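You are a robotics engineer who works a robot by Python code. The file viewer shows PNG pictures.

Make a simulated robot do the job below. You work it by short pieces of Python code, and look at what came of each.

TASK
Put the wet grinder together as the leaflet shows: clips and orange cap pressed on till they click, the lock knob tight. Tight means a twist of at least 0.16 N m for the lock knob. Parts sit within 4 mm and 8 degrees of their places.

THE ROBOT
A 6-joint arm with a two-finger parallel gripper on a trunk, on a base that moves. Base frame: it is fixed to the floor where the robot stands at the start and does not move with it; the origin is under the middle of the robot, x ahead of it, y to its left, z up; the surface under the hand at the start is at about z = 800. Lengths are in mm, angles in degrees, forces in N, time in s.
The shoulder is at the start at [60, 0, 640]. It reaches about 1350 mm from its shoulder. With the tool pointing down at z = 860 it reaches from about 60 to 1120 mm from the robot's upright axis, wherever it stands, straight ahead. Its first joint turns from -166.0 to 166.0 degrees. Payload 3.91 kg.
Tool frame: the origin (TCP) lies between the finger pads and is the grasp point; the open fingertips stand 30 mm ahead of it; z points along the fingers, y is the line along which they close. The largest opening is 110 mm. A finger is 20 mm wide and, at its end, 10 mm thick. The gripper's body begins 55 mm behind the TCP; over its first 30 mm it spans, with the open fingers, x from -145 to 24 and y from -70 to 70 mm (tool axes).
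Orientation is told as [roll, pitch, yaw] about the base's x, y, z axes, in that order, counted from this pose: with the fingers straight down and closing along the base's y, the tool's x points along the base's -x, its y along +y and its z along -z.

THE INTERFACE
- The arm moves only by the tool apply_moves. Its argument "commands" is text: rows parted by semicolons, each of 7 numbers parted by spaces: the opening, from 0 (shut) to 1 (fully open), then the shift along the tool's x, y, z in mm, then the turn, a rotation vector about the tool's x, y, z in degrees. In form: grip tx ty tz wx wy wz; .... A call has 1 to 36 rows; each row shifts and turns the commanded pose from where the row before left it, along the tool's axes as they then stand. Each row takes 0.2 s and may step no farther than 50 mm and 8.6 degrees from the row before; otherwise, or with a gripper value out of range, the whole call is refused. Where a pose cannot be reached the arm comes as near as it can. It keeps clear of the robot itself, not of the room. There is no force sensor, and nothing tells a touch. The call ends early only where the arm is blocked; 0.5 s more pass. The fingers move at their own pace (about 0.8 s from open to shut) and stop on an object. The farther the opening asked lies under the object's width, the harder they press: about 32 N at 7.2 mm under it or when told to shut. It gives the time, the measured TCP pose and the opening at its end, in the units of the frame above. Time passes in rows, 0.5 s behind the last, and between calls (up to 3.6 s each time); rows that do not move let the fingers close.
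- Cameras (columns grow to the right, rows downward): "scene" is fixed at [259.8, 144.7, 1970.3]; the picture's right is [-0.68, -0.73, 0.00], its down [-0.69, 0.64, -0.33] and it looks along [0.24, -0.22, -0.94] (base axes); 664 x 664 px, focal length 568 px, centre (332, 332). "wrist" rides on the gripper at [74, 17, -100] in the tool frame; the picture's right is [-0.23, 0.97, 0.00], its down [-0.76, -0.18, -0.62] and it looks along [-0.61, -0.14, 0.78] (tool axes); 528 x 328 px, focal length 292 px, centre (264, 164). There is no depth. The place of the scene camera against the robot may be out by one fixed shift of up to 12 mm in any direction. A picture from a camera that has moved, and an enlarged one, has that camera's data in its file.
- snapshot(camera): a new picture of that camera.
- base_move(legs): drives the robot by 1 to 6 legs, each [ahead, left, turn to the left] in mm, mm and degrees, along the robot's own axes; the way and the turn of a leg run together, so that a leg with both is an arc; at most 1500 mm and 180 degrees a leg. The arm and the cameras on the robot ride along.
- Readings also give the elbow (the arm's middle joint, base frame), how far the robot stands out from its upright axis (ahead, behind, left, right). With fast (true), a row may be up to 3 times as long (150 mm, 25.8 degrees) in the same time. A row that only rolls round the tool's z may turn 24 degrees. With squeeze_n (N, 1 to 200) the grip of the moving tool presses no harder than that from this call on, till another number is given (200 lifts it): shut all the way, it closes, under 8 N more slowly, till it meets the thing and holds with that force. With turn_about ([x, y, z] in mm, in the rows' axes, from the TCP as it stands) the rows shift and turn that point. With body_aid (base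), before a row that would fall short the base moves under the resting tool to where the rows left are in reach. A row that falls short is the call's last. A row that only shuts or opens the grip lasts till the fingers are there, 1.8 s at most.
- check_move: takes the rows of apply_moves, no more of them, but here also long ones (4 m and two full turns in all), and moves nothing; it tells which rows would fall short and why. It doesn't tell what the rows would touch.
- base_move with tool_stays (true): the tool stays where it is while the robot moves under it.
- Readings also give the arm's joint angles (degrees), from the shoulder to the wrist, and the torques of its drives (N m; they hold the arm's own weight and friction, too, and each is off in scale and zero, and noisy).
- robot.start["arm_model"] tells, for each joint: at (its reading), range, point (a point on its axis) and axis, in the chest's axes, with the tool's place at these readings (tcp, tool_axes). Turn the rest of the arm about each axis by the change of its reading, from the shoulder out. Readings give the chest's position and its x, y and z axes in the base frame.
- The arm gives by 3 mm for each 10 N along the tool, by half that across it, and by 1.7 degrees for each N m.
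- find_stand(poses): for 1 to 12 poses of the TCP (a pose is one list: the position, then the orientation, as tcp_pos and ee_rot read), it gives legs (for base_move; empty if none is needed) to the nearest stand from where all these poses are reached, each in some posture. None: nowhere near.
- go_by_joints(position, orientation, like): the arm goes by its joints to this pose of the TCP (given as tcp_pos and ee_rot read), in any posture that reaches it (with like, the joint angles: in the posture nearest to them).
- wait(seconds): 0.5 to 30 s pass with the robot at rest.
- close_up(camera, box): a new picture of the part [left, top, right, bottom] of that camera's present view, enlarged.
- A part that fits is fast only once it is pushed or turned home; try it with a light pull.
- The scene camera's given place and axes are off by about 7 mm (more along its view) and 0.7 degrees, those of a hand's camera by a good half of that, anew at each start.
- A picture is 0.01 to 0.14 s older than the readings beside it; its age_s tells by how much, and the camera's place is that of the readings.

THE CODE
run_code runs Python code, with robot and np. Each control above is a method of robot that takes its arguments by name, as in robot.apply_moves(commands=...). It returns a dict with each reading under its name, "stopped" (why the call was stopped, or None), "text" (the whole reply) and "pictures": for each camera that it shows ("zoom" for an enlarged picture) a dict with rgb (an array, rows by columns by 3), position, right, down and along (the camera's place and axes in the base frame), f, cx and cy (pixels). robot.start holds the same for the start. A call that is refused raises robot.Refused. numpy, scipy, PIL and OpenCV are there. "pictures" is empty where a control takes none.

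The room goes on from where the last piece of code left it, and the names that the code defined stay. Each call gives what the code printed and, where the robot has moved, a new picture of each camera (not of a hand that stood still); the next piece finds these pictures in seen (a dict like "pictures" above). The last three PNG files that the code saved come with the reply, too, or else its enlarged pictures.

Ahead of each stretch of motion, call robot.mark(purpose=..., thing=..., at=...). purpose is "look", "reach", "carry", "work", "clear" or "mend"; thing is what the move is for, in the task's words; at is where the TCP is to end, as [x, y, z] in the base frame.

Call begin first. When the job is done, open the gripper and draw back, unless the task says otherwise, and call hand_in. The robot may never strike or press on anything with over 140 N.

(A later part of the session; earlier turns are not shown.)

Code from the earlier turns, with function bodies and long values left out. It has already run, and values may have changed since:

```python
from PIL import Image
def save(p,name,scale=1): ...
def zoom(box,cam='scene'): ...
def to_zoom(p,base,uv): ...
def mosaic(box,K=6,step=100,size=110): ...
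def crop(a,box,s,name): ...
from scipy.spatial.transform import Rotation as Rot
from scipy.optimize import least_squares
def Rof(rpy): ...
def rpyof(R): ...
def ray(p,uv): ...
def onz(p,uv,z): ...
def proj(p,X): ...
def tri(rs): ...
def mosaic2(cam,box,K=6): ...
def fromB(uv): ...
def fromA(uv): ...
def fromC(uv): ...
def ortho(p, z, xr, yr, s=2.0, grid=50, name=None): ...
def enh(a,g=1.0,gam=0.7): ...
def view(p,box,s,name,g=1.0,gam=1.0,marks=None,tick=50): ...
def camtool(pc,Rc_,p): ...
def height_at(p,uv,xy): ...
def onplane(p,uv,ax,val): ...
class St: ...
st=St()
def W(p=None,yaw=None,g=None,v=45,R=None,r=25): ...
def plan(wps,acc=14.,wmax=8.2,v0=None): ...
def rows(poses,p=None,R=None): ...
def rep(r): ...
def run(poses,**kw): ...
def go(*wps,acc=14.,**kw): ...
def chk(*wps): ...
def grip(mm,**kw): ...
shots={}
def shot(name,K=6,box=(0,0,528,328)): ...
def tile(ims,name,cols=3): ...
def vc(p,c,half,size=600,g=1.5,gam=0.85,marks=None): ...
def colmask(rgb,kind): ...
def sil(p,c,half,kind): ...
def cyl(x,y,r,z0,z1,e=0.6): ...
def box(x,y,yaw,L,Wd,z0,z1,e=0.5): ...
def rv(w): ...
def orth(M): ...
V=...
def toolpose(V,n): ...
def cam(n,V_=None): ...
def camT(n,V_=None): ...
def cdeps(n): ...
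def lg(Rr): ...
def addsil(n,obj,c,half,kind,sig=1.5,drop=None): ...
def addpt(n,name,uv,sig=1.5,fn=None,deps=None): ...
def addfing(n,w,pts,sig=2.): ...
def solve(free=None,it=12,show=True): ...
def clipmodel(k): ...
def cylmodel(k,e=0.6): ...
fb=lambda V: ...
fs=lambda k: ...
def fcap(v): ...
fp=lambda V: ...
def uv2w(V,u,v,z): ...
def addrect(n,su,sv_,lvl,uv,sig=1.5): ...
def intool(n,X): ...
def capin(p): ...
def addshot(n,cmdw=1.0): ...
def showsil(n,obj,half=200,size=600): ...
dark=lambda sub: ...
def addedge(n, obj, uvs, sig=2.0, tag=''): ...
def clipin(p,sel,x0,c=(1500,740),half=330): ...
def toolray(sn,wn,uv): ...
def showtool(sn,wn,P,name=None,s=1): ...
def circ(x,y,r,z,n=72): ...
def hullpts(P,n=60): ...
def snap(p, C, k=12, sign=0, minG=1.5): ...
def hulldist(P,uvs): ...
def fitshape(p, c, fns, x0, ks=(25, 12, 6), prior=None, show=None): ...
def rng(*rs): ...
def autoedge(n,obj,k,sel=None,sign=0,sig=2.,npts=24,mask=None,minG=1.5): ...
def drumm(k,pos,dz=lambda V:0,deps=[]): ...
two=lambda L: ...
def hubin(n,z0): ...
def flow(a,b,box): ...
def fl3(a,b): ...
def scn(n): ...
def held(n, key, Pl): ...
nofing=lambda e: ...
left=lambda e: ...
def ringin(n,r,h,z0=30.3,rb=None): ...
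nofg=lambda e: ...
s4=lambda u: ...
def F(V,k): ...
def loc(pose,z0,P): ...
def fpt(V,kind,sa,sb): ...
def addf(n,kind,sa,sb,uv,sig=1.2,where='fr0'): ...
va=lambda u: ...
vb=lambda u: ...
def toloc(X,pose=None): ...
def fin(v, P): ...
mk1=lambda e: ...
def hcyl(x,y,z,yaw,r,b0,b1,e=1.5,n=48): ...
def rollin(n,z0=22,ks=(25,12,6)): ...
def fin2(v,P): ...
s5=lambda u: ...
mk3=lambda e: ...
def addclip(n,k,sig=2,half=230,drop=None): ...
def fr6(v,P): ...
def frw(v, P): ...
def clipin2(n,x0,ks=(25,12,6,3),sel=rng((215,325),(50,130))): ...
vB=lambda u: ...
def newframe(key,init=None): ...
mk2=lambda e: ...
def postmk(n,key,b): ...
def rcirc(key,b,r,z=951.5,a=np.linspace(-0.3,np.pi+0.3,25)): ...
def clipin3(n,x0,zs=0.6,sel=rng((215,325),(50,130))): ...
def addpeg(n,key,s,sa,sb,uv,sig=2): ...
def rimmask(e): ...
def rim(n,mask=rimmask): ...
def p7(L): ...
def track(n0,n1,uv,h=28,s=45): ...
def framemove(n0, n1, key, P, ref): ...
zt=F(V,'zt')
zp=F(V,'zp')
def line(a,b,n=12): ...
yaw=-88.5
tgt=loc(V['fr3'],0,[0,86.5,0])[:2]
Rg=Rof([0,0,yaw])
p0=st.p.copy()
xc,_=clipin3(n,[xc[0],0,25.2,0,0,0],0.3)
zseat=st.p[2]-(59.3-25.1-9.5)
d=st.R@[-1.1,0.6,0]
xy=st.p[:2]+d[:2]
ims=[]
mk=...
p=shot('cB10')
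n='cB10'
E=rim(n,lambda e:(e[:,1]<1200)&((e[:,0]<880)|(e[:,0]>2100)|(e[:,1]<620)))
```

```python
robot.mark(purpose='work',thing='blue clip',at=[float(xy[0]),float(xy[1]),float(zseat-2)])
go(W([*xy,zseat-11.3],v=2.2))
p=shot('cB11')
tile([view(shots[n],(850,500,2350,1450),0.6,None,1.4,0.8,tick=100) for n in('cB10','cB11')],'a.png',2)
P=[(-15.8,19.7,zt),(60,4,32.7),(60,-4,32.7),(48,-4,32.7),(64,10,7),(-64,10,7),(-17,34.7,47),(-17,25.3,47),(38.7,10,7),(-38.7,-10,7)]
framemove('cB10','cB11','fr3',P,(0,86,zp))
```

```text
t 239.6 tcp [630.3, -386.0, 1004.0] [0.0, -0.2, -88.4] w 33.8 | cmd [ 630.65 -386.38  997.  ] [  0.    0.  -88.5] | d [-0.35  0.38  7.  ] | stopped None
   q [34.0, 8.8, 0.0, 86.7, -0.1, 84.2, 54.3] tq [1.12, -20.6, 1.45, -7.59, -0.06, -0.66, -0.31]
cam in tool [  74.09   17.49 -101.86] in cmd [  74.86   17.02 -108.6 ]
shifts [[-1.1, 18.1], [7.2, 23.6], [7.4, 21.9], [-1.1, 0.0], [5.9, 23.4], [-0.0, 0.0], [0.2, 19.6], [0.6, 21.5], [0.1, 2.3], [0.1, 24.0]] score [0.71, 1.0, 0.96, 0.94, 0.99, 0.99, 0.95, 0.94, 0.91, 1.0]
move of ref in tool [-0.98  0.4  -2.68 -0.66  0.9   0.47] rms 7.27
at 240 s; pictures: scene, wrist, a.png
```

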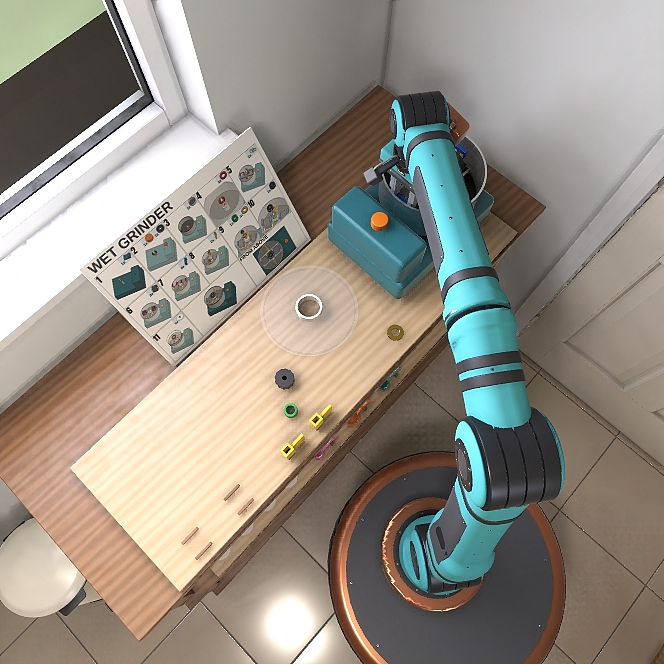

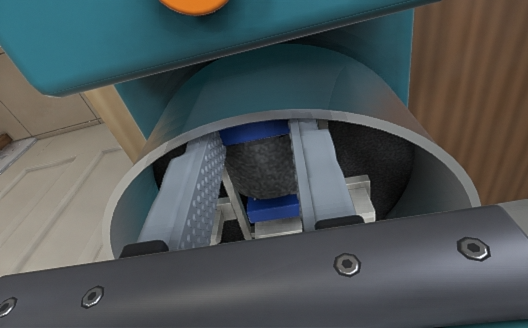

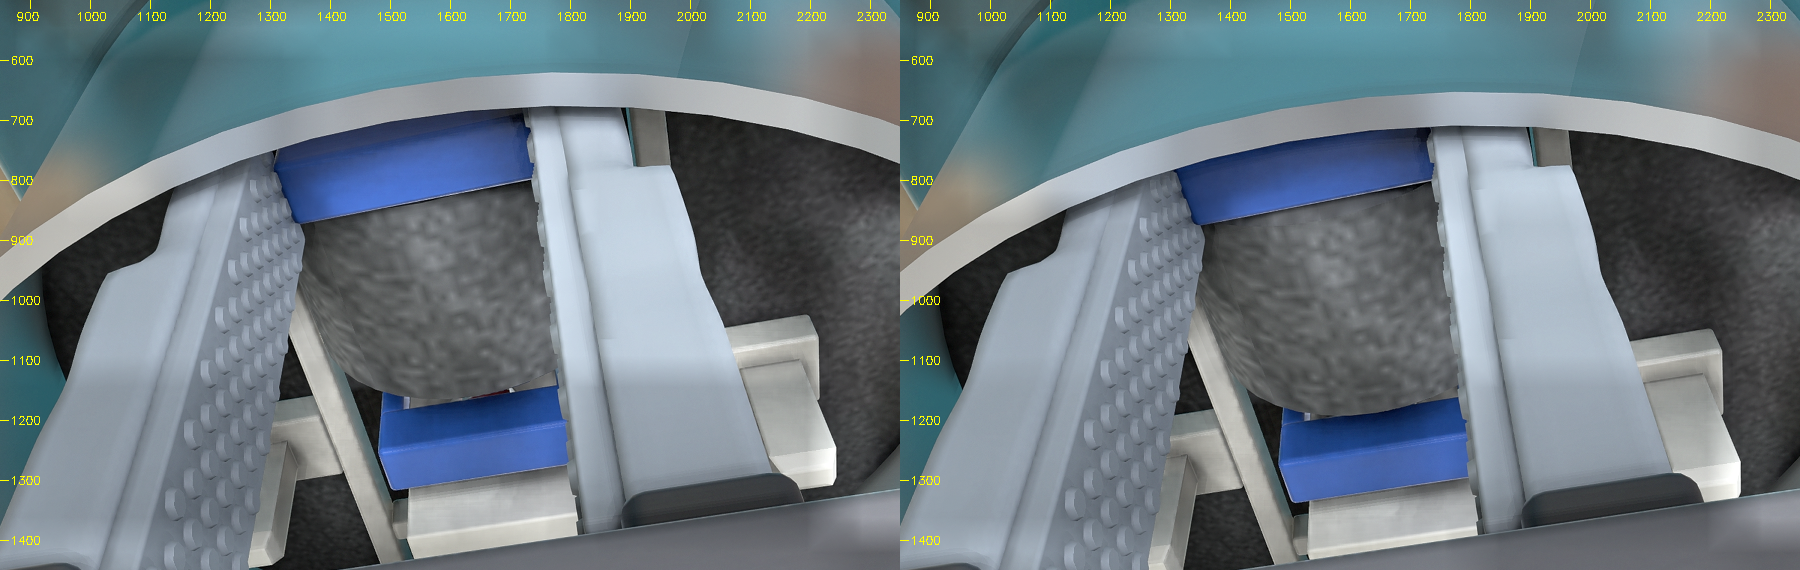

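```python
go(W([*xy,zseat+7.0],v=4.0))
p=shot('cB12')
tile([view(shots[n],(850,400,2350,1450),0.6,None,1.4,0.8,tick=100) for n in('cB11','cB12','cB10','cB9')],'a.png',2)
P=[(-15.8,19.7,zt),(60,4,32.7),(60,-4,32.7),(64,10,7),(-17,34.7,47),(-17,25.3,47),(-38.7,-10,7)]
framemove('cB10','cB11','fr3',P,(0,86,zp));framemove('cB10','cB12','fr3',P,(0,86,zp))
```

```text
t 241.0 tcp [631.5, -385.6, 1014.2] [-0.1, 0.2, -88.4] w 33.9 | cmd [ 630.65 -386.38 1015.3 ] [  0.    0.  -88.5] | d [ 0.85  0.78 -1.1 ] | stopped None
   q [34.1, 8.7, 0.0, 85.8, 0.1, 85.5, 54.2] tq [0.74, -36.47, 1.42, -20.52, 0.04, -0.23, -0.31]
cam in tool [  73.51   16.67 -100.07] in cmd [ 73.94  17.59 -99.2 ]
shifts [[-1.1, 18.1], [7.2, 23.6], [7.4, 21.9], [5.9, 23.4], [0.2, 19.6], [0.6, 21.5], [0.1, 24.0]] score [0.71, 1.0, 0.96, 0.99, 0.95, 0.94, 1.0]
move of ref in tool [-0.65  0.03 -1.06  0.06 -1.21  0.04] rms 1.26
shifts [[8.1, -1.2], [-9.8, -23.4], [-10.5, -24.4], [-8.3, -25.8], [3.2, -9.3], [2.1, -12.2], [-1.2, -29.5]] score [0.9, 1.0, 0.99, 0.99, 0.87, 0.81, 0.99]
move of ref in tool [-0.36  0.08 -0.93  0.13  3.04  0.06] rms 3.57
at 241 s; pictures: scene, wrist, a.png
```

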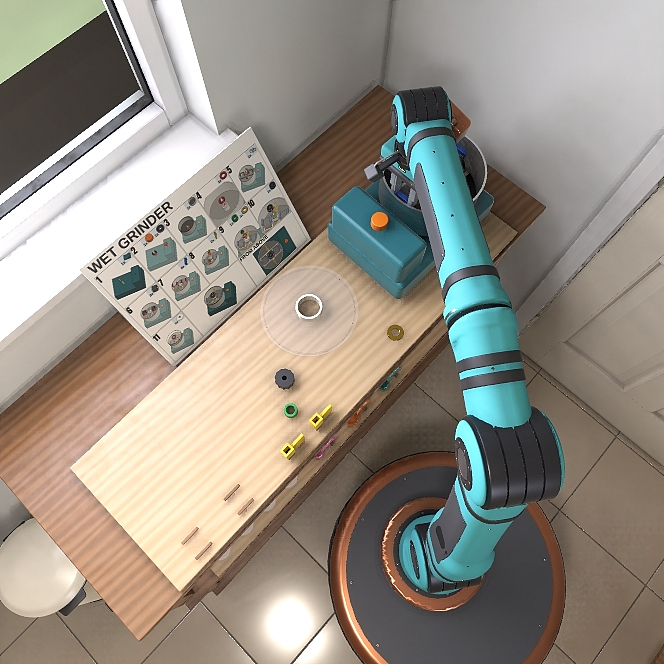

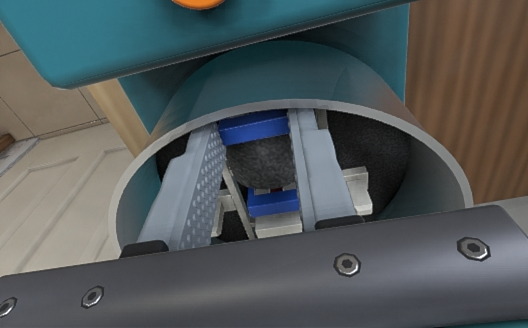

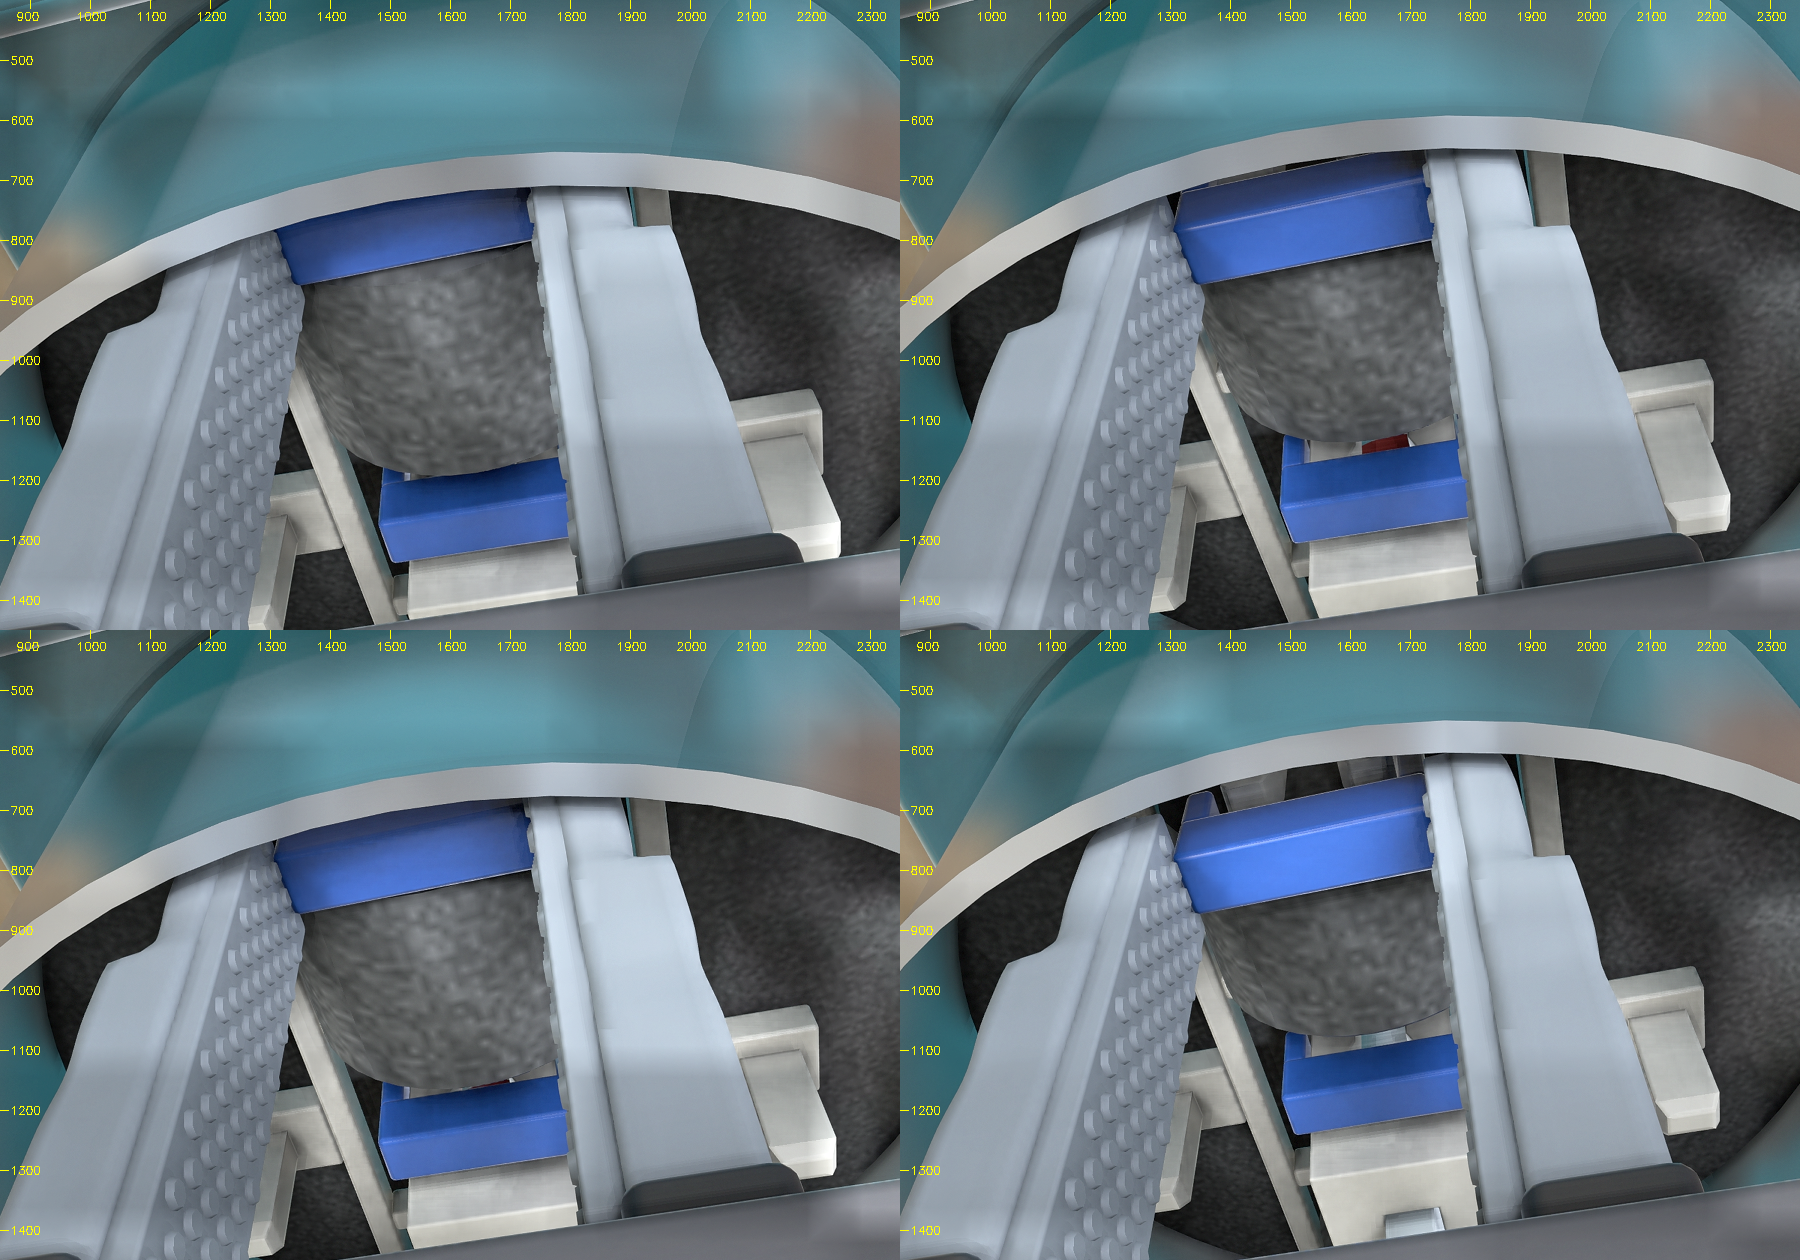

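```python
for n in('cC5','cC7','cC8'):
    addshot(n,0.05); V['T_'+n][:3]=shots[n]['tcp']-shots[n]['cmd'][0]; solve(free=['T_'+n],show=False)
    E=rim(n,lambda e:(e[:,1]<1250)&((e[:,0]<900)|(e[:,0]>2100)|((e[:,0]>1350)&(e[:,0]<1740)&(e[:,1]>1000)))); solve(free=['T_'+n],show=False); print(n,toolpose(V,n)[0],V['T_'+n],len(E))
P=[(-38.7,-88.7,7),(-32.7,-88.7,7),(38.7,-88.7,7),(32,-83,6),(-12.1,-33,zp),(-6.5,-33,zp),(-32,-33,3)]
print(proj(cam('cC5'),loc(V['fr2'],V['fr2'][3],np.array(P))).round(0).tolist())
def framemove2(n0,n1,key,P,ref,h=18,s=30):
    X=np.array([intool(n0,loc(V[key],V[key][3],np.array(q,float))) for q in P]); r0=intool(n0,loc(V[key],V[key][3],np.array(ref,float)))
    u0=proj(camT(n0),X); tr=[track(n0,n1,u,h,s) for u in u0]; u1=np.array([t[0] for t in tr])
    print('shifts',np.round(u1-u0,1).tolist(),'score',[round(t[1],2) for t in tr])
    f=lambda v:(proj(camT(n1),(X-r0)@Rot.from_rotvec(v[3:],degrees=True).as_matrix().T+r0+v[:3])-u1).ravel()
    r=least_squares(f,np.zeros(6),loss='soft_l1'); J=r.jac; print('move of ref in tool',r.x,'+-',np.sqrt(np.diag(np.linalg.inv(J.T@J))),'rms',np.sqrt(np.mean(r.fun**2)).round(2)); return r.x
for b in('cC7','cC8'): framemove2('cC5',b,'fr2',P,(0,-86,zp))
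```

```text
cC5 [ 634.73 -557.85 1004.83] [ 0.99  0.3  -0.13 -0.2   0.2   0.34] 6
cC7 [ 634.42 -557.41 1002.34] [ 0.68  0.75  7.88 -0.04 -0.13  0.18] 8
cC8 [ 634.29 -557.18 1007.62] [ 0.55  0.98 -0.84 -0.33 -0.01  0.17] 7
[[1171.0, 692.0], [1227.0, 680.0], [1947.0, 526.0], [1867.0, 481.0], [1149.0, 97.0], [1230.0, 76.0], [1006.0, 65.0]]
shifts [[-12.3, 9.4], [-12.1, 9.0], [-7.6, -1.8], [-7.2, -0.7], [-6.3, 12.0], [-5.3, 10.8], [-21.3, 6.1]] score [0.93, 0.95, 0.98, 0.96, 0.99, 0.99, 0.99]
move of ref in tool [-0.17  0.07 -1.27  1.46  0.99 -0.1 ] +- [0.05 0.07 0.16 0.09 0.1  0.06] rms 0.43
shifts [[-9.1, 15.3], [-5.5, 13.9], [-6.1, 6.9], [-5.9, 7.7], [-1.6, -0.1], [-1.8, 0.0], [-9.4, 9.9]] score [0.93, 0.82, 0.99, 0.98, 0.99, 0.99, 0.98]
move of ref in tool [ 0.11  0.03 -1.22  1.25 -0.9   0.01] +- [0.05 0.07 0.16 0.1  0.1  0.06] rms 0.77
at 241 s; pictures: none, as the robot has not moved
```

```python
ims=[]
for n,X,h in (('S0',(435,55,840),260),('cD1',(432,100,840),420),('cD2',(432,100,840),420),('cC1',(434,70,840),600),('rd1',(434,70,840),500),('rd3f',(434,70,840),400)):
    try:
        c=proj(cam(n),np.array(X,float)); print(n,c); ims.append(vc(shots[n],c,h,620,g=1.1,gam=1.0))
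    except Exception as ex: print(n,ex)
tile(ims,'a.png',3)
S_=shots['S0']
print([ (k,np.round(toolpose(V,k)[0],0)) for k in shots if k[0]!='S' and 'T_'+k in V])
```

```text
S0 [1614.35 1983.84]
crop origin (1354, 1723) scale 1.1923076923076923
cD1 [687.84 944.73]
crop origin (267, 524) scale 0.7380952380952381
cD2 'T_cD2'
cC1 [604.65 833.57]
crop origin (4, 233) scale 0.5166666666666667
rd1 [1616.94 1311.85]
crop origin (1116, 811) scale 0.62
rd3f [946.42 313.9 ]
crop origin (546, -86) scale 0.775
[('w0', array([ 427., -414., 1153.])), ('cap1', array([ 462., -533.,  916.])), ('cap2', array([ 469., -530.,  850.])), ('pin1', array([ 626., -313., 1081.])), ('br1', array([ 480., -390.,  899.])), ('br3', array([ 467., -214.,  847.])), ('ca2', array([ 461., -153.,  853.])), ('bk1', array([455., -69., 844.])), ('bk2', array([ 632., -472., 1096.])), ('bk3', array([ 630., -473.,  980.])), ('dr1', array([590., 314., 965.])), ('dr3', array([590., 315., 924.])), ('dr15', array([ 631., -472., 1117.])), ('dr16', array([ 631., -472., 1035.])), ('dr17', array([ 633., -474.,  977.])), ('dr18', array([ 632., -473.,  980.])), ('rd1', array([444., 163., 893.])), ('rd3f', array([505.,  49., 964.])), ('rd4', array([ 631., -470., 1100.])), ('fr1', array([655., 111., 943.])), ('fr3', array([ 632., -472., 1121.])), ('fr4', array([ 631., -472., 1001.])), ('ro1a', array([434., 244., 865.])), ('ro1b', array([ 635., -530., 1045.])), ('ro2a', array([427., 354., 862.])), ('ro2b', array([ 630., -413., 1045.])), ('cC1', array([535.,  81., 899.])), ('cC3', array([ 635., -556., 1042.])), ('cC4', array([ 634., -557., 1016.])), ('cC5', array([ 635., -558., 1005.])), ('cC7', array([ 634., -557., 1002.])), ('cC8', array([ 634., -557., 1008.])), ('cD1', array([531., 125., 898.])), ('cD3', array([ 633., -501.,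 1034.])), ('cD4', array([ 633., -501., 1007.])), ('cD5', array([ 631., -501.,  998.])), ('cD6', array([ 633., -501., 1009.])), ('cA1', array([ 463., -152.,  899.])), ('cA3', array([ 631., -440., 1019.])), ('cA4', array([ 633., -441., 1006.])), ('cB1', array([ 451., -305.,  900.])), ('cB4', array([ 466., -150.,  857.])), ('cB5', array([ 464., -149.,  857.])), ('cB6', array([ 464., -150.,  854.])), ('cB7', array([ 464., -149.,  856.])), ('cB8', array([ 630., -383., 1033.])), ('cB9', array([ 630., -386., 1020.])), ('cB10', array([ 630., -386., 1009.]))]
at 241 s; pictures: a.png
```

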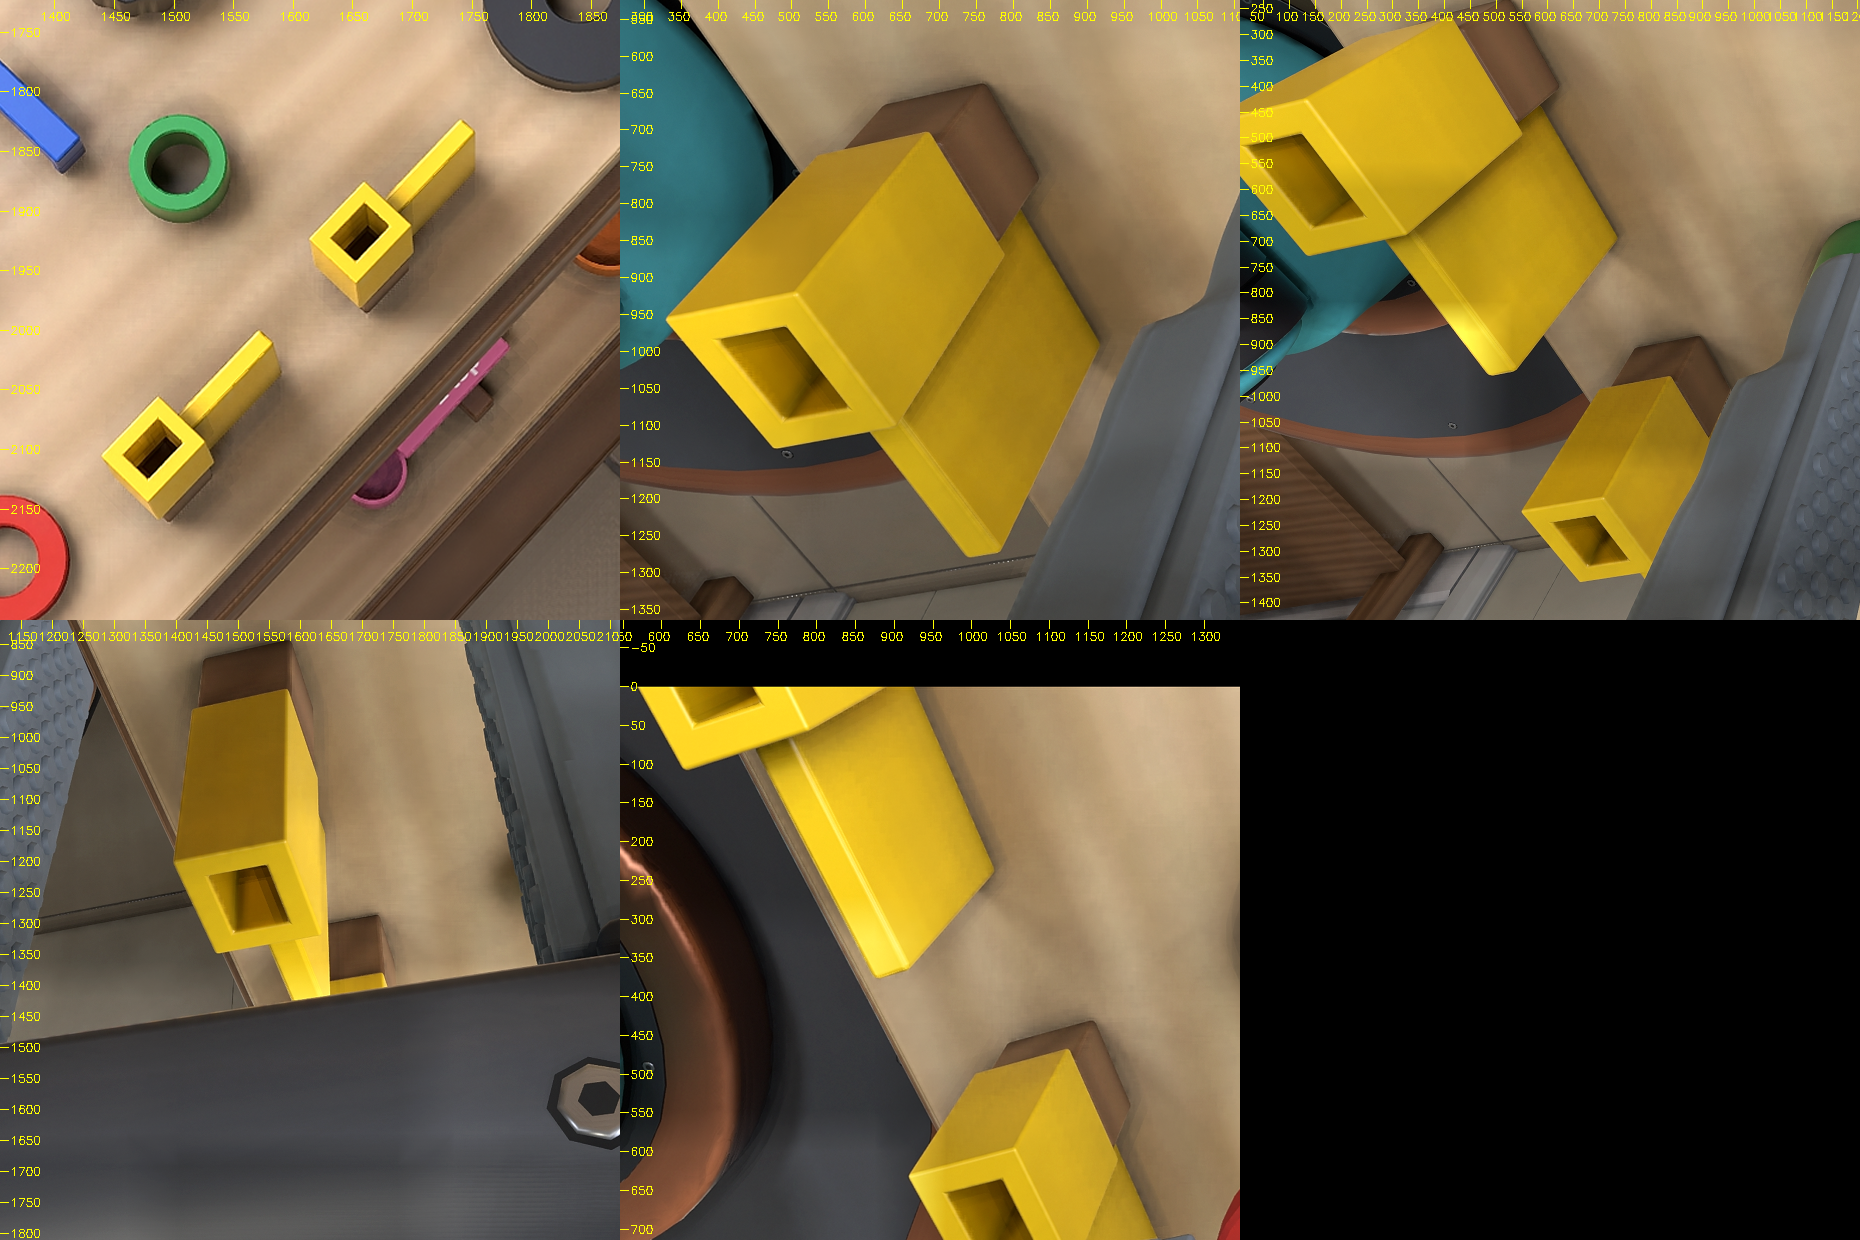

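```python
V['sdim']=np.array([11.,9.,15.,50.,6.8,4.8,45.,2.5,40.])  # su,sw,z0,z1,hu,hw,ub,bt,zblade
V['sc1']=np.array([432.,110.,-86.2]); V['sc2']=np.array([438.,27.,-86.2])
def spt(V,k,su,sw):
    d=V['sdim']
    return np.array({'t':(su*d[0],sw*d[1],d[3]),'b':(su*d[0],sw*d[1],d[2]),'h':(su*d[4],sw*d[5],d[3]),'e':(d[6],sw*d[7],d[8]),'f':(d[6],sw*d[7],0)}[k])
def adds(n,key,k,su,sw,uv,sig=2.5): addpt(n,'%s%s%d%d'%(key,k,su,sw),uv,sig,lambda V:loc(V[key],V['zb'][0],spt(V,k,su,sw)),[key,'sdim','zb'])
def tl(o,s,off): return lambda uv:(np.array(uv,float)-off)/s+o
D=[('cD1',tl((267,524),0.7380952,(620,0)),{'sc1':{('t',-1,-1):(667,319),('t',-1,1):(799,291),('t',1,1):(897,426),('t',1,-1):(776,447),('h',-1,-1):(719,339),('h',-1,1):(788,326),('h',1,1):(851,407),('h',1,-1):(786,419),('b',-1,1):(928,131),('b',1,1):(1005,255),('b',-1,-1):(818,156),('e',1,1):(1000,552),('e',1,-1):(970,557),('f',1,1):(1101,343)}}),
('cC1',tl((4,233),0.5166667,(1240,0)),{'sc1':{('t',-1,1):(1308,98),('t',1,1):(1409,235),('t',1,-1):(1308,256),('b',1,1):(1522,133),('e',1,1):(1516,371),('e',1,-1):(1490,375),('f',1,1):(1617,237)},'sc2':{('t',-1,-1):(1522,511),('t',-1,1):(1604,497),('t',1,-1):(1580,582),('h',-1,-1):(1555,521),('h',-1,1):(1596,515),('h',1,1):(1629,560),('h',1,-1):(1587,567),('b',-1,1):(1671,376)}}),
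('rd1',tl((1116,811),0.62,(0,620)),{'sc1':{('t',-1,-1):(174,861),('t',-1,1):(287,841),('t',1,1):(321,934),('t',1,-1):(217,953),('h',-1,-1):(208,876),('h',-1,1):(268,865),('h',1,1):(291,921),('h',1,-1):(232,932),('b',-1,-1):(192,709),('b',-1,1):(288,689)}}),
('rd3f',tl((546,-86),0.775,(620,620)),{'sc1':{('t',1,-1):(685,770),('e',1,-1):(876,977),('e',1,1):(908,969),('f',1,1):(994,871)},'sc2':{('t',-1,-1):(909,1175),('t',-1,1):(1017,1148),('h',-1,-1):(945,1191),('h',-1,1):(1004,1178),('b',-1,1):(1069,1048),('b',-1,-1):(977,1073)}}),
('S0',tl((1354,1723),1.1923077,(0,0)),{'sc1':{('t',1,1):(158,397),('t',1,-1):(205,441),('t',-1,-1):(149,499),('t',-1,1):(102,455),('e',1,1):(259,330),('e',1,-1):(273,343)},'sc2':{('t',1,1):(364,182),('t',1,-1):(412,225),('t',-1,-1):(357,282),('t',-1,1):(309,238),('e',1,1):(462,120),('e',1,-1):(475,133)}})]
for n,f,dd in D:
    for key,pp in dd.items():
        for k,uv in pp.items(): adds(n,key,*k,f(uv),1.5 if n=='S0' else 3)
solve(free=['sdim','sc1','sc2'],it=25)
solve(free=['sdim','sc1','sc2','T_cD1','T_cC1','T_rd1','T_rd3f'],it=10)
L=robot.close_up(camera='scene',box=[190,185,300,325])['pictures']['zoom']; print(L['rgb'].shape)
Lm=mosaic2('scene',[170,180,310,330],6); Image.fromarray(Lm['rgb']).resize((1260,1350),Image.BICUBIC).save('a.png')
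```

```text
sdim [10.76  8.85 18.72 57.15  6.66  4.75 42.36  2.57 49.14] +- [0.06 0.06 0.22 0.11 0.1  0.09 0.14 0.11 0.23]
sc1 [431.96 112.6  -85.88] +- [0.08 0.08 0.19]
sc2 [437.49  33.13 -86.71] +- [0.1  0.11 0.33]
large: {'pt_sc1t-11_cC1': 1.1, 'pt_sc1b11_cC1': 1.4, 'pt_sc1f11_cC1': 1.2, 'pt_sc2h-1-1_cC1': 1.6, 'pt_sc1t1-1_rd1': 1.0, 'pt_sc1h-11_rd1': 1.0, 'pt_sc1h1-1_rd1': 1.1}
T_rd1 [-1.3   0.05 -2.13  0.02  0.06 -0.14] +- [0.13 0.15 0.2  0.08 0.07 0.06]
T_rd3f [-0.32 -1.14 -1.27 -0.08  0.08 -0.13] +- [0.19 0.14 0.21 0.06 0.07 0.04]
T_cC1 [-0.32  2.8  -0.43 -0.06  0.04  0.21] +- [0.12 0.13 0.21 0.08 0.08 0.06]
T_cD1 [-0.89  0.7  -1.35 -0.17  0.12 -0.03] +- [0.15 0.16 0.23 0.09 0.09 0.07]
sdim [10.8   8.84 18.95 57.38  6.66  4.75 42.51  2.55 49.36] +- [0.06 0.06 0.27 0.17 0.09 0.09 0.15 0.11 0.26]
sc1 [431.93 112.82 -86.03] +- [0.1  0.12 0.2 ]
sc2 [437.39  33.14 -86.72] +- [0.12 0.14 0.33]
large: {'pose_rd1': 1.0, 'pose_cC1': 1.5, 'sil_clipD_cC1': 1.1, 'pt_sc1b11_cC1': 1.2, 'pt_sc1f11_cC1': 1.0, 'pt_sc2h-1-1_cC1': 1.4}
(664, 664, 3)
at 241 s; pictures: a.png
```

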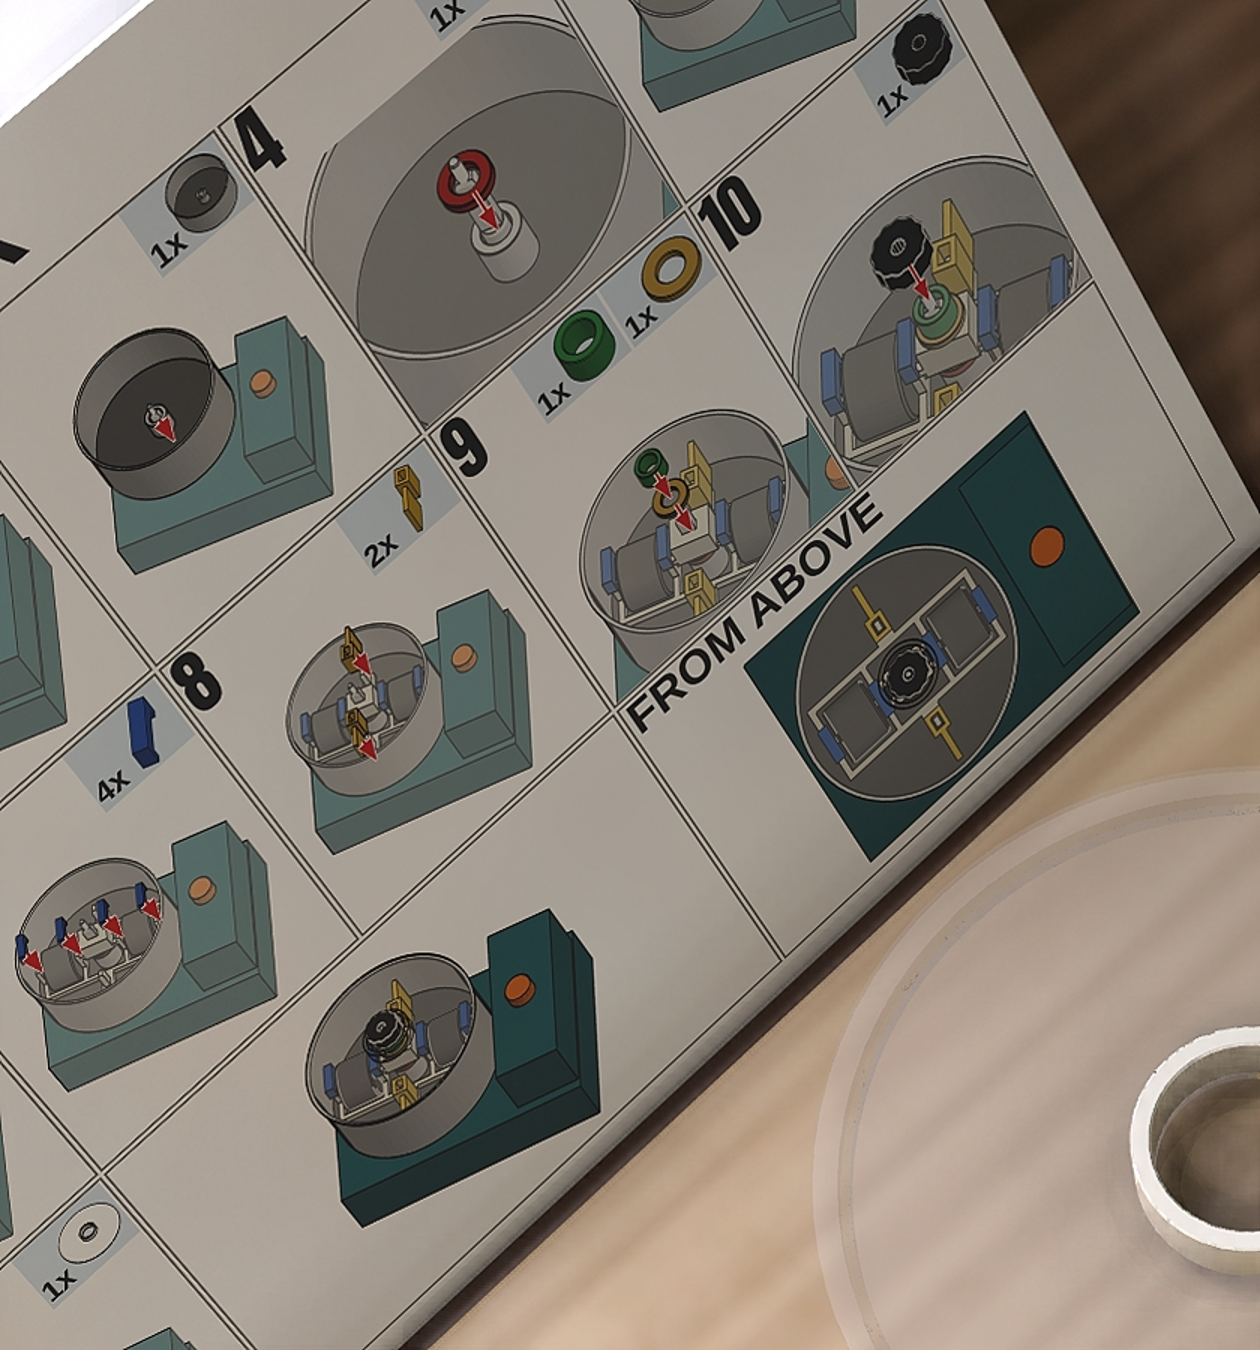

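```python
Sx=robot.start['pictures']['scene']
for uv in((379,86),(545,207),(300,160),(460,143)):
    print(uv,onz(Sx,uv,800).round(0))
pg=[loc(V['fr3'],0,[s*54.07,0.24,0])[:2] for s in(1,-1)]; print(pg)
c1=V['sc1'];c2=V['sc2']
chk(W([*xy,1075]),W([c2[0],c2[1],1000],yaw=c2[2]),W([c2[0],c2[1],875]),W([c2[0],c2[1],1090]),W([*pg[0],1090],yaw=1.5),W([*pg[0],987]))
chk(W([*xy,1075]),W([c1[0],c1[1],1000],yaw=c1[2]),W([c1[0],c1[1],875]),W([c1[0],c1[1],1090]),W([*pg[1],1090],yaw=-178.5),W([*pg[1],987]))
```

```text
(379, 86) [ 970. -676.  800.]
(545, 207) [ 447. -715.  800.]
(300, 160) [ 939. -377.  800.]
(460, 143) [ 708. -700.  800.]
[array([ 686.27, -469.68]), array([ 578.16, -472.44])]
38 rows; every row is in reach
40 rows; every row is in reach
at 241 s; pictures: scene, wrist
```

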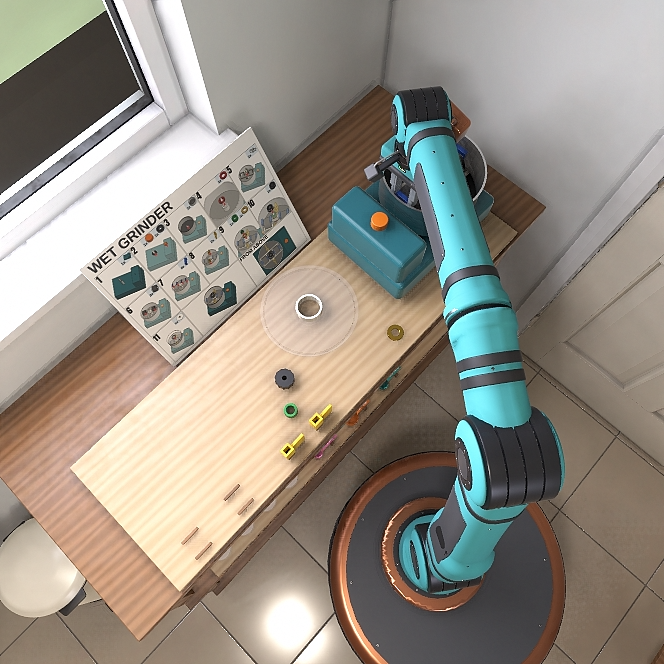

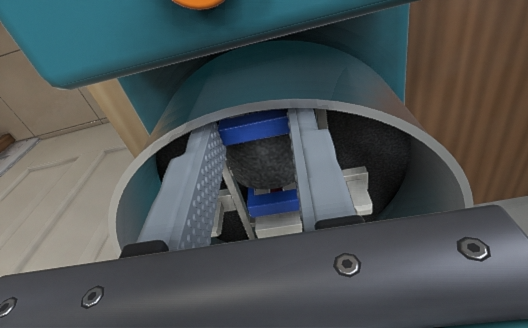

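```python
robot.mark(purpose='clear',thing='blue clip',at=[float(xy[0]),float(xy[1]),1060.])
go(W([*xy,zseat-0.8],v=3.5))
grip(38.5)
robot.mark(purpose='reach',thing='yellow scraper',at=[float(c2[0]),float(c2[1]),876.])
go(W([xy[0],xy[1]-0.5,1040],v=14,r=5),W([xy[0],xy[1],1068],r=20),W([520,-150,1060],g=32,r=80),W([c2[0],c2[1],975],yaw=c2[2],r=40),W([c2[0],c2[1],912]))
p=shot('sA1'); n='sA1'; addshot(n,0.5)
keys=[(k,su,sw) for k in 'thb' for su in(-1,1) for sw in(-1,1)]+[('e',1,1),('e',1,-1)]
mk=proj(cam(n),loc(V['sc2'],V['zb'][0],np.array([spt(V,*k) for k in keys])))
tile([vc(p,(1540,650),400,900,g=1.1,gam=1,marks=mk)],'a.png',1); print(dict(zip(keys,mk.round(0).tolist())))
shots['S11']=mosaic2('scene',[375,120,495,240],6)
view(shots['S11'],(0,0,720,720),1.2,'b.png',1.2,0.9,tick=100)
```

```text
t 242.1 tcp [631.7, -385.1, 1008.4] [-0.2, -0.4, -88.5] w 33.7 | cmd [ 630.65 -386.38 1007.5 ] [  0.    0.  -88.5] | d [1.05 1.28 0.9 ] | stopped None
   q [34.0, 8.7, 0.0, 86.4, -0.2, 84.7, 54.5] tq [1.26, -32.21, 1.2, -17.18, -0.18, -0.63, -0.3]
t 242.9 tcp [630.6, -386.2, 1007.4] [-0.3, -0.3, -88.5] w 38.7 | cmd [ 630.65 -386.38 1007.5 ] [  0.    0.  -88.5] | d [-0.05  0.18 -0.1 ] | stopped None
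   q [34.0, 8.8, 0.0, 86.4, -0.3, 84.7, 54.6] tq [1.12, -34.8, 1.17, -18.0, -0.09, -0.11, -0.27]
t 247.6 tcp [436.9, 34.2, 912.7] [-0.1, -0.2, -86.5] w 31.8 | cmd [437.39  33.14 912.  ] [  0.     0.   -86.72] | d [-0.49  1.06  0.7 ] | stopped None
   q [-5.3, -20.4, 0.0, 125.1, -0.2, 75.4, 91.9] tq [1.16, -4.21, 1.78, -18.18, -0.15, -0.32, -0.27]
cam in tool [  75.04   16.96 -101.19] in cmd [  76.55   16.41 -101.6 ]
crop origin (1140, 250) scale 1.125
{('t', -1, -1): [1401.0, 602.0], ('t', -1, 1): [1605.0, 558.0], ('t', 1, -1): [1468.0, 813.0], ('t', 1, 1): [1657.0, 776.0], ('h', -1, -1): [1460.0, 635.0], ('h', -1, 1): [1568.0, 612.0], ('h', 1, -1): [1500.0, 766.0], ('h', 1, 1): [1603.0, 746.0], ('b', -1, -1): [1433.0, 434.0], ('b', -1, 1): [1602.0, 396.0], ('b', 1, -1): [1488.0, 623.0], ('b', 1, 1): [1646.0, 590.0], ('e', 1, 1): [1656.0, 1000.0], ('e', 1, -1): [1609.0, 1008.0]}
at 248 s; pictures: scene, wrist, a.png, b.png
```

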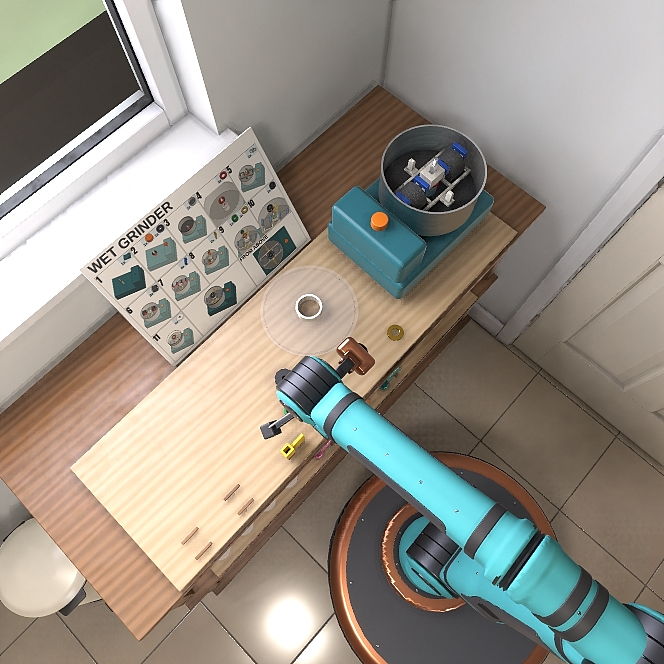

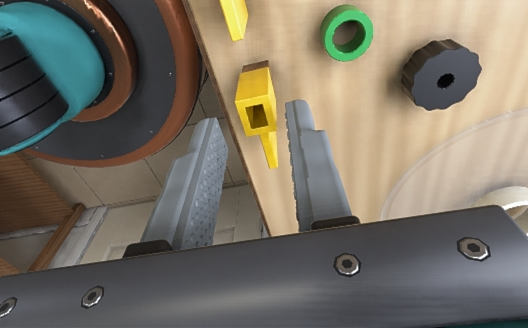

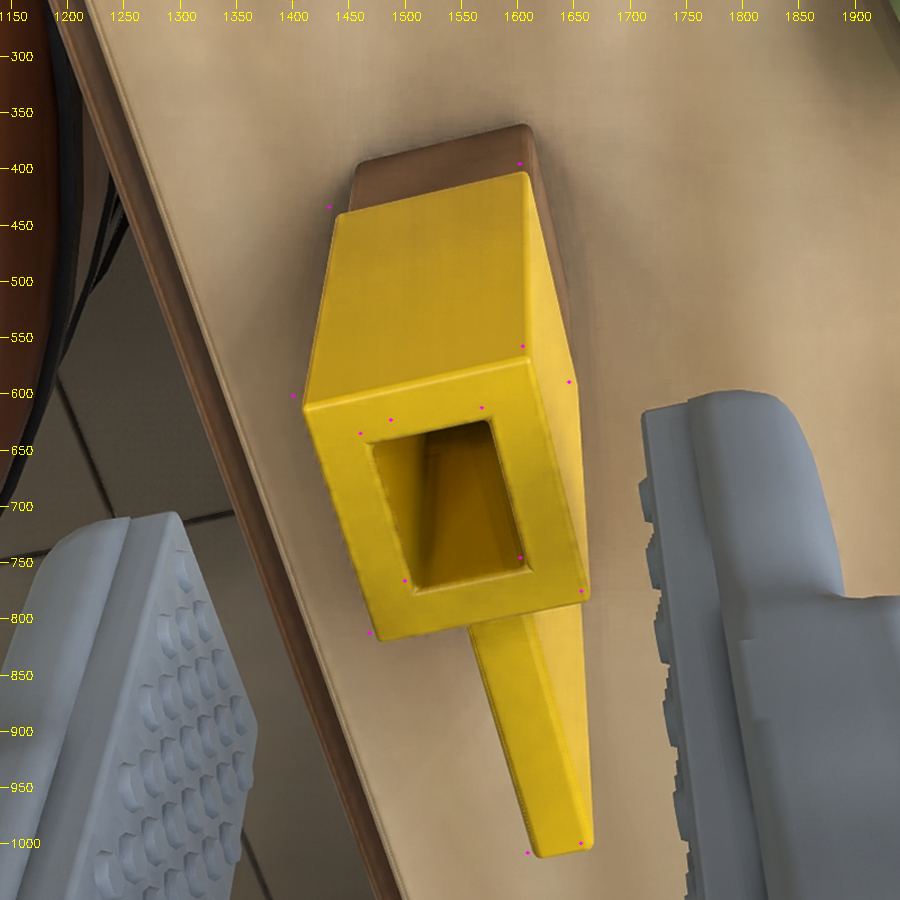

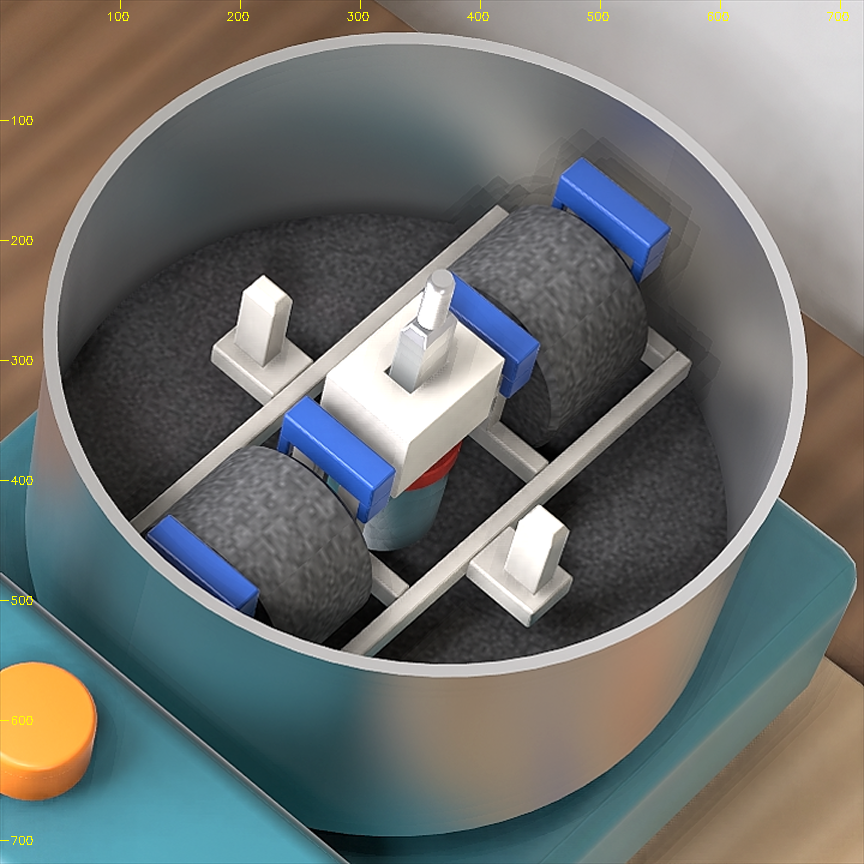

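```python
f=tl((1140,250),1.125,(0,0))
for k,uv in {('t',-1,-1):(303,406),('t',-1,1):(530,358),('t',1,1):(590,600),('t',1,-1):(380,642),('h',-1,-1):(369,444),('h',-1,1):(490,419),('h',1,1):(530,570),('h',1,-1):(416,591),('b',-1,-1):(337,214),('b',-1,1):(528,171),('e',1,1):(594,848),('e',1,-1):(537,858)}.items(): adds(n,'sc2',*k,f(uv),2)
solve(free=['sdim','sc2','T_sA1'])
e=intool(n,[*V['sc2'][:2],V['zb'][0]+V['sdim'][3]]); print(e)
d=st.R@[e[0],e[1],0]; xy=st.p[:2]+d[:2]; zg=st.p[2]-(e[2]-7)
go(W([*xy,900],yaw=V['sc2'][2],v=8,r=3),W([*xy,zg],v=10))
grip(0,squeeze_n=26)
p=shot('sA2')
tile([vc(p,(1540,750),450,900,g=1.1,gam=1)],'a.png',1)
```

```text
sdim [10.81  8.83 18.87 57.39  6.7   4.74 42.51  2.61 49.32] +- [0.05 0.05 0.18 0.07 0.07 0.06 0.11 0.09 0.17]
sc2 [437.38  33.1  -86.37] +- [0.09 0.1  0.17]
T_sA1 [-0.49  1.1   0.12 -0.15  0.08  0.06] +- [0.13 0.21 0.36 0.09 0.09 0.1 ]
large: {'pt_sc1b11_cC1': 1.3, 'pt_sc1f11_cC1': 1.1, 'pt_sc2h-1-1_cC1': 1.5}
[-1.06  0.49 42.24]
t 248.9 tcp [437.0, 33.4, 878.4] [-0.1, -0.2, -86.5] w 31.8 | cmd [437.94  32.11 876.76] [  0.     0.   -86.37] | d [-0.94  1.29  1.64] | stopped None
   q [-5.3, -19.6, 0.0, 128.2, -0.2, 71.5, 91.9] tq [0.38, -6.1, 1.49, -17.9, -0.23, -0.23, -0.28]
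t 249.8 tcp [437.3, 33.3, 878.4] [-0.2, -0.2, -86.5] w 17.2 | cmd [437.94  32.11 876.76] [  0.     0.   -86.37] | d [-0.64  1.19  1.64] | stopped None
   q [-5.3, -19.5, 0.0, 128.1, -0.2, 71.6, 91.9] tq [-0.07, -5.59, 1.39, -18.08, -0.06, -0.22, -0.19]
cam in tool [ 74.31  18.95 -99.53] in cmd [  75.85   18.9  -100.84]
crop origin (1090, 300) scale 1.0
at 250 s; pictures: scene, wrist, a.png
```

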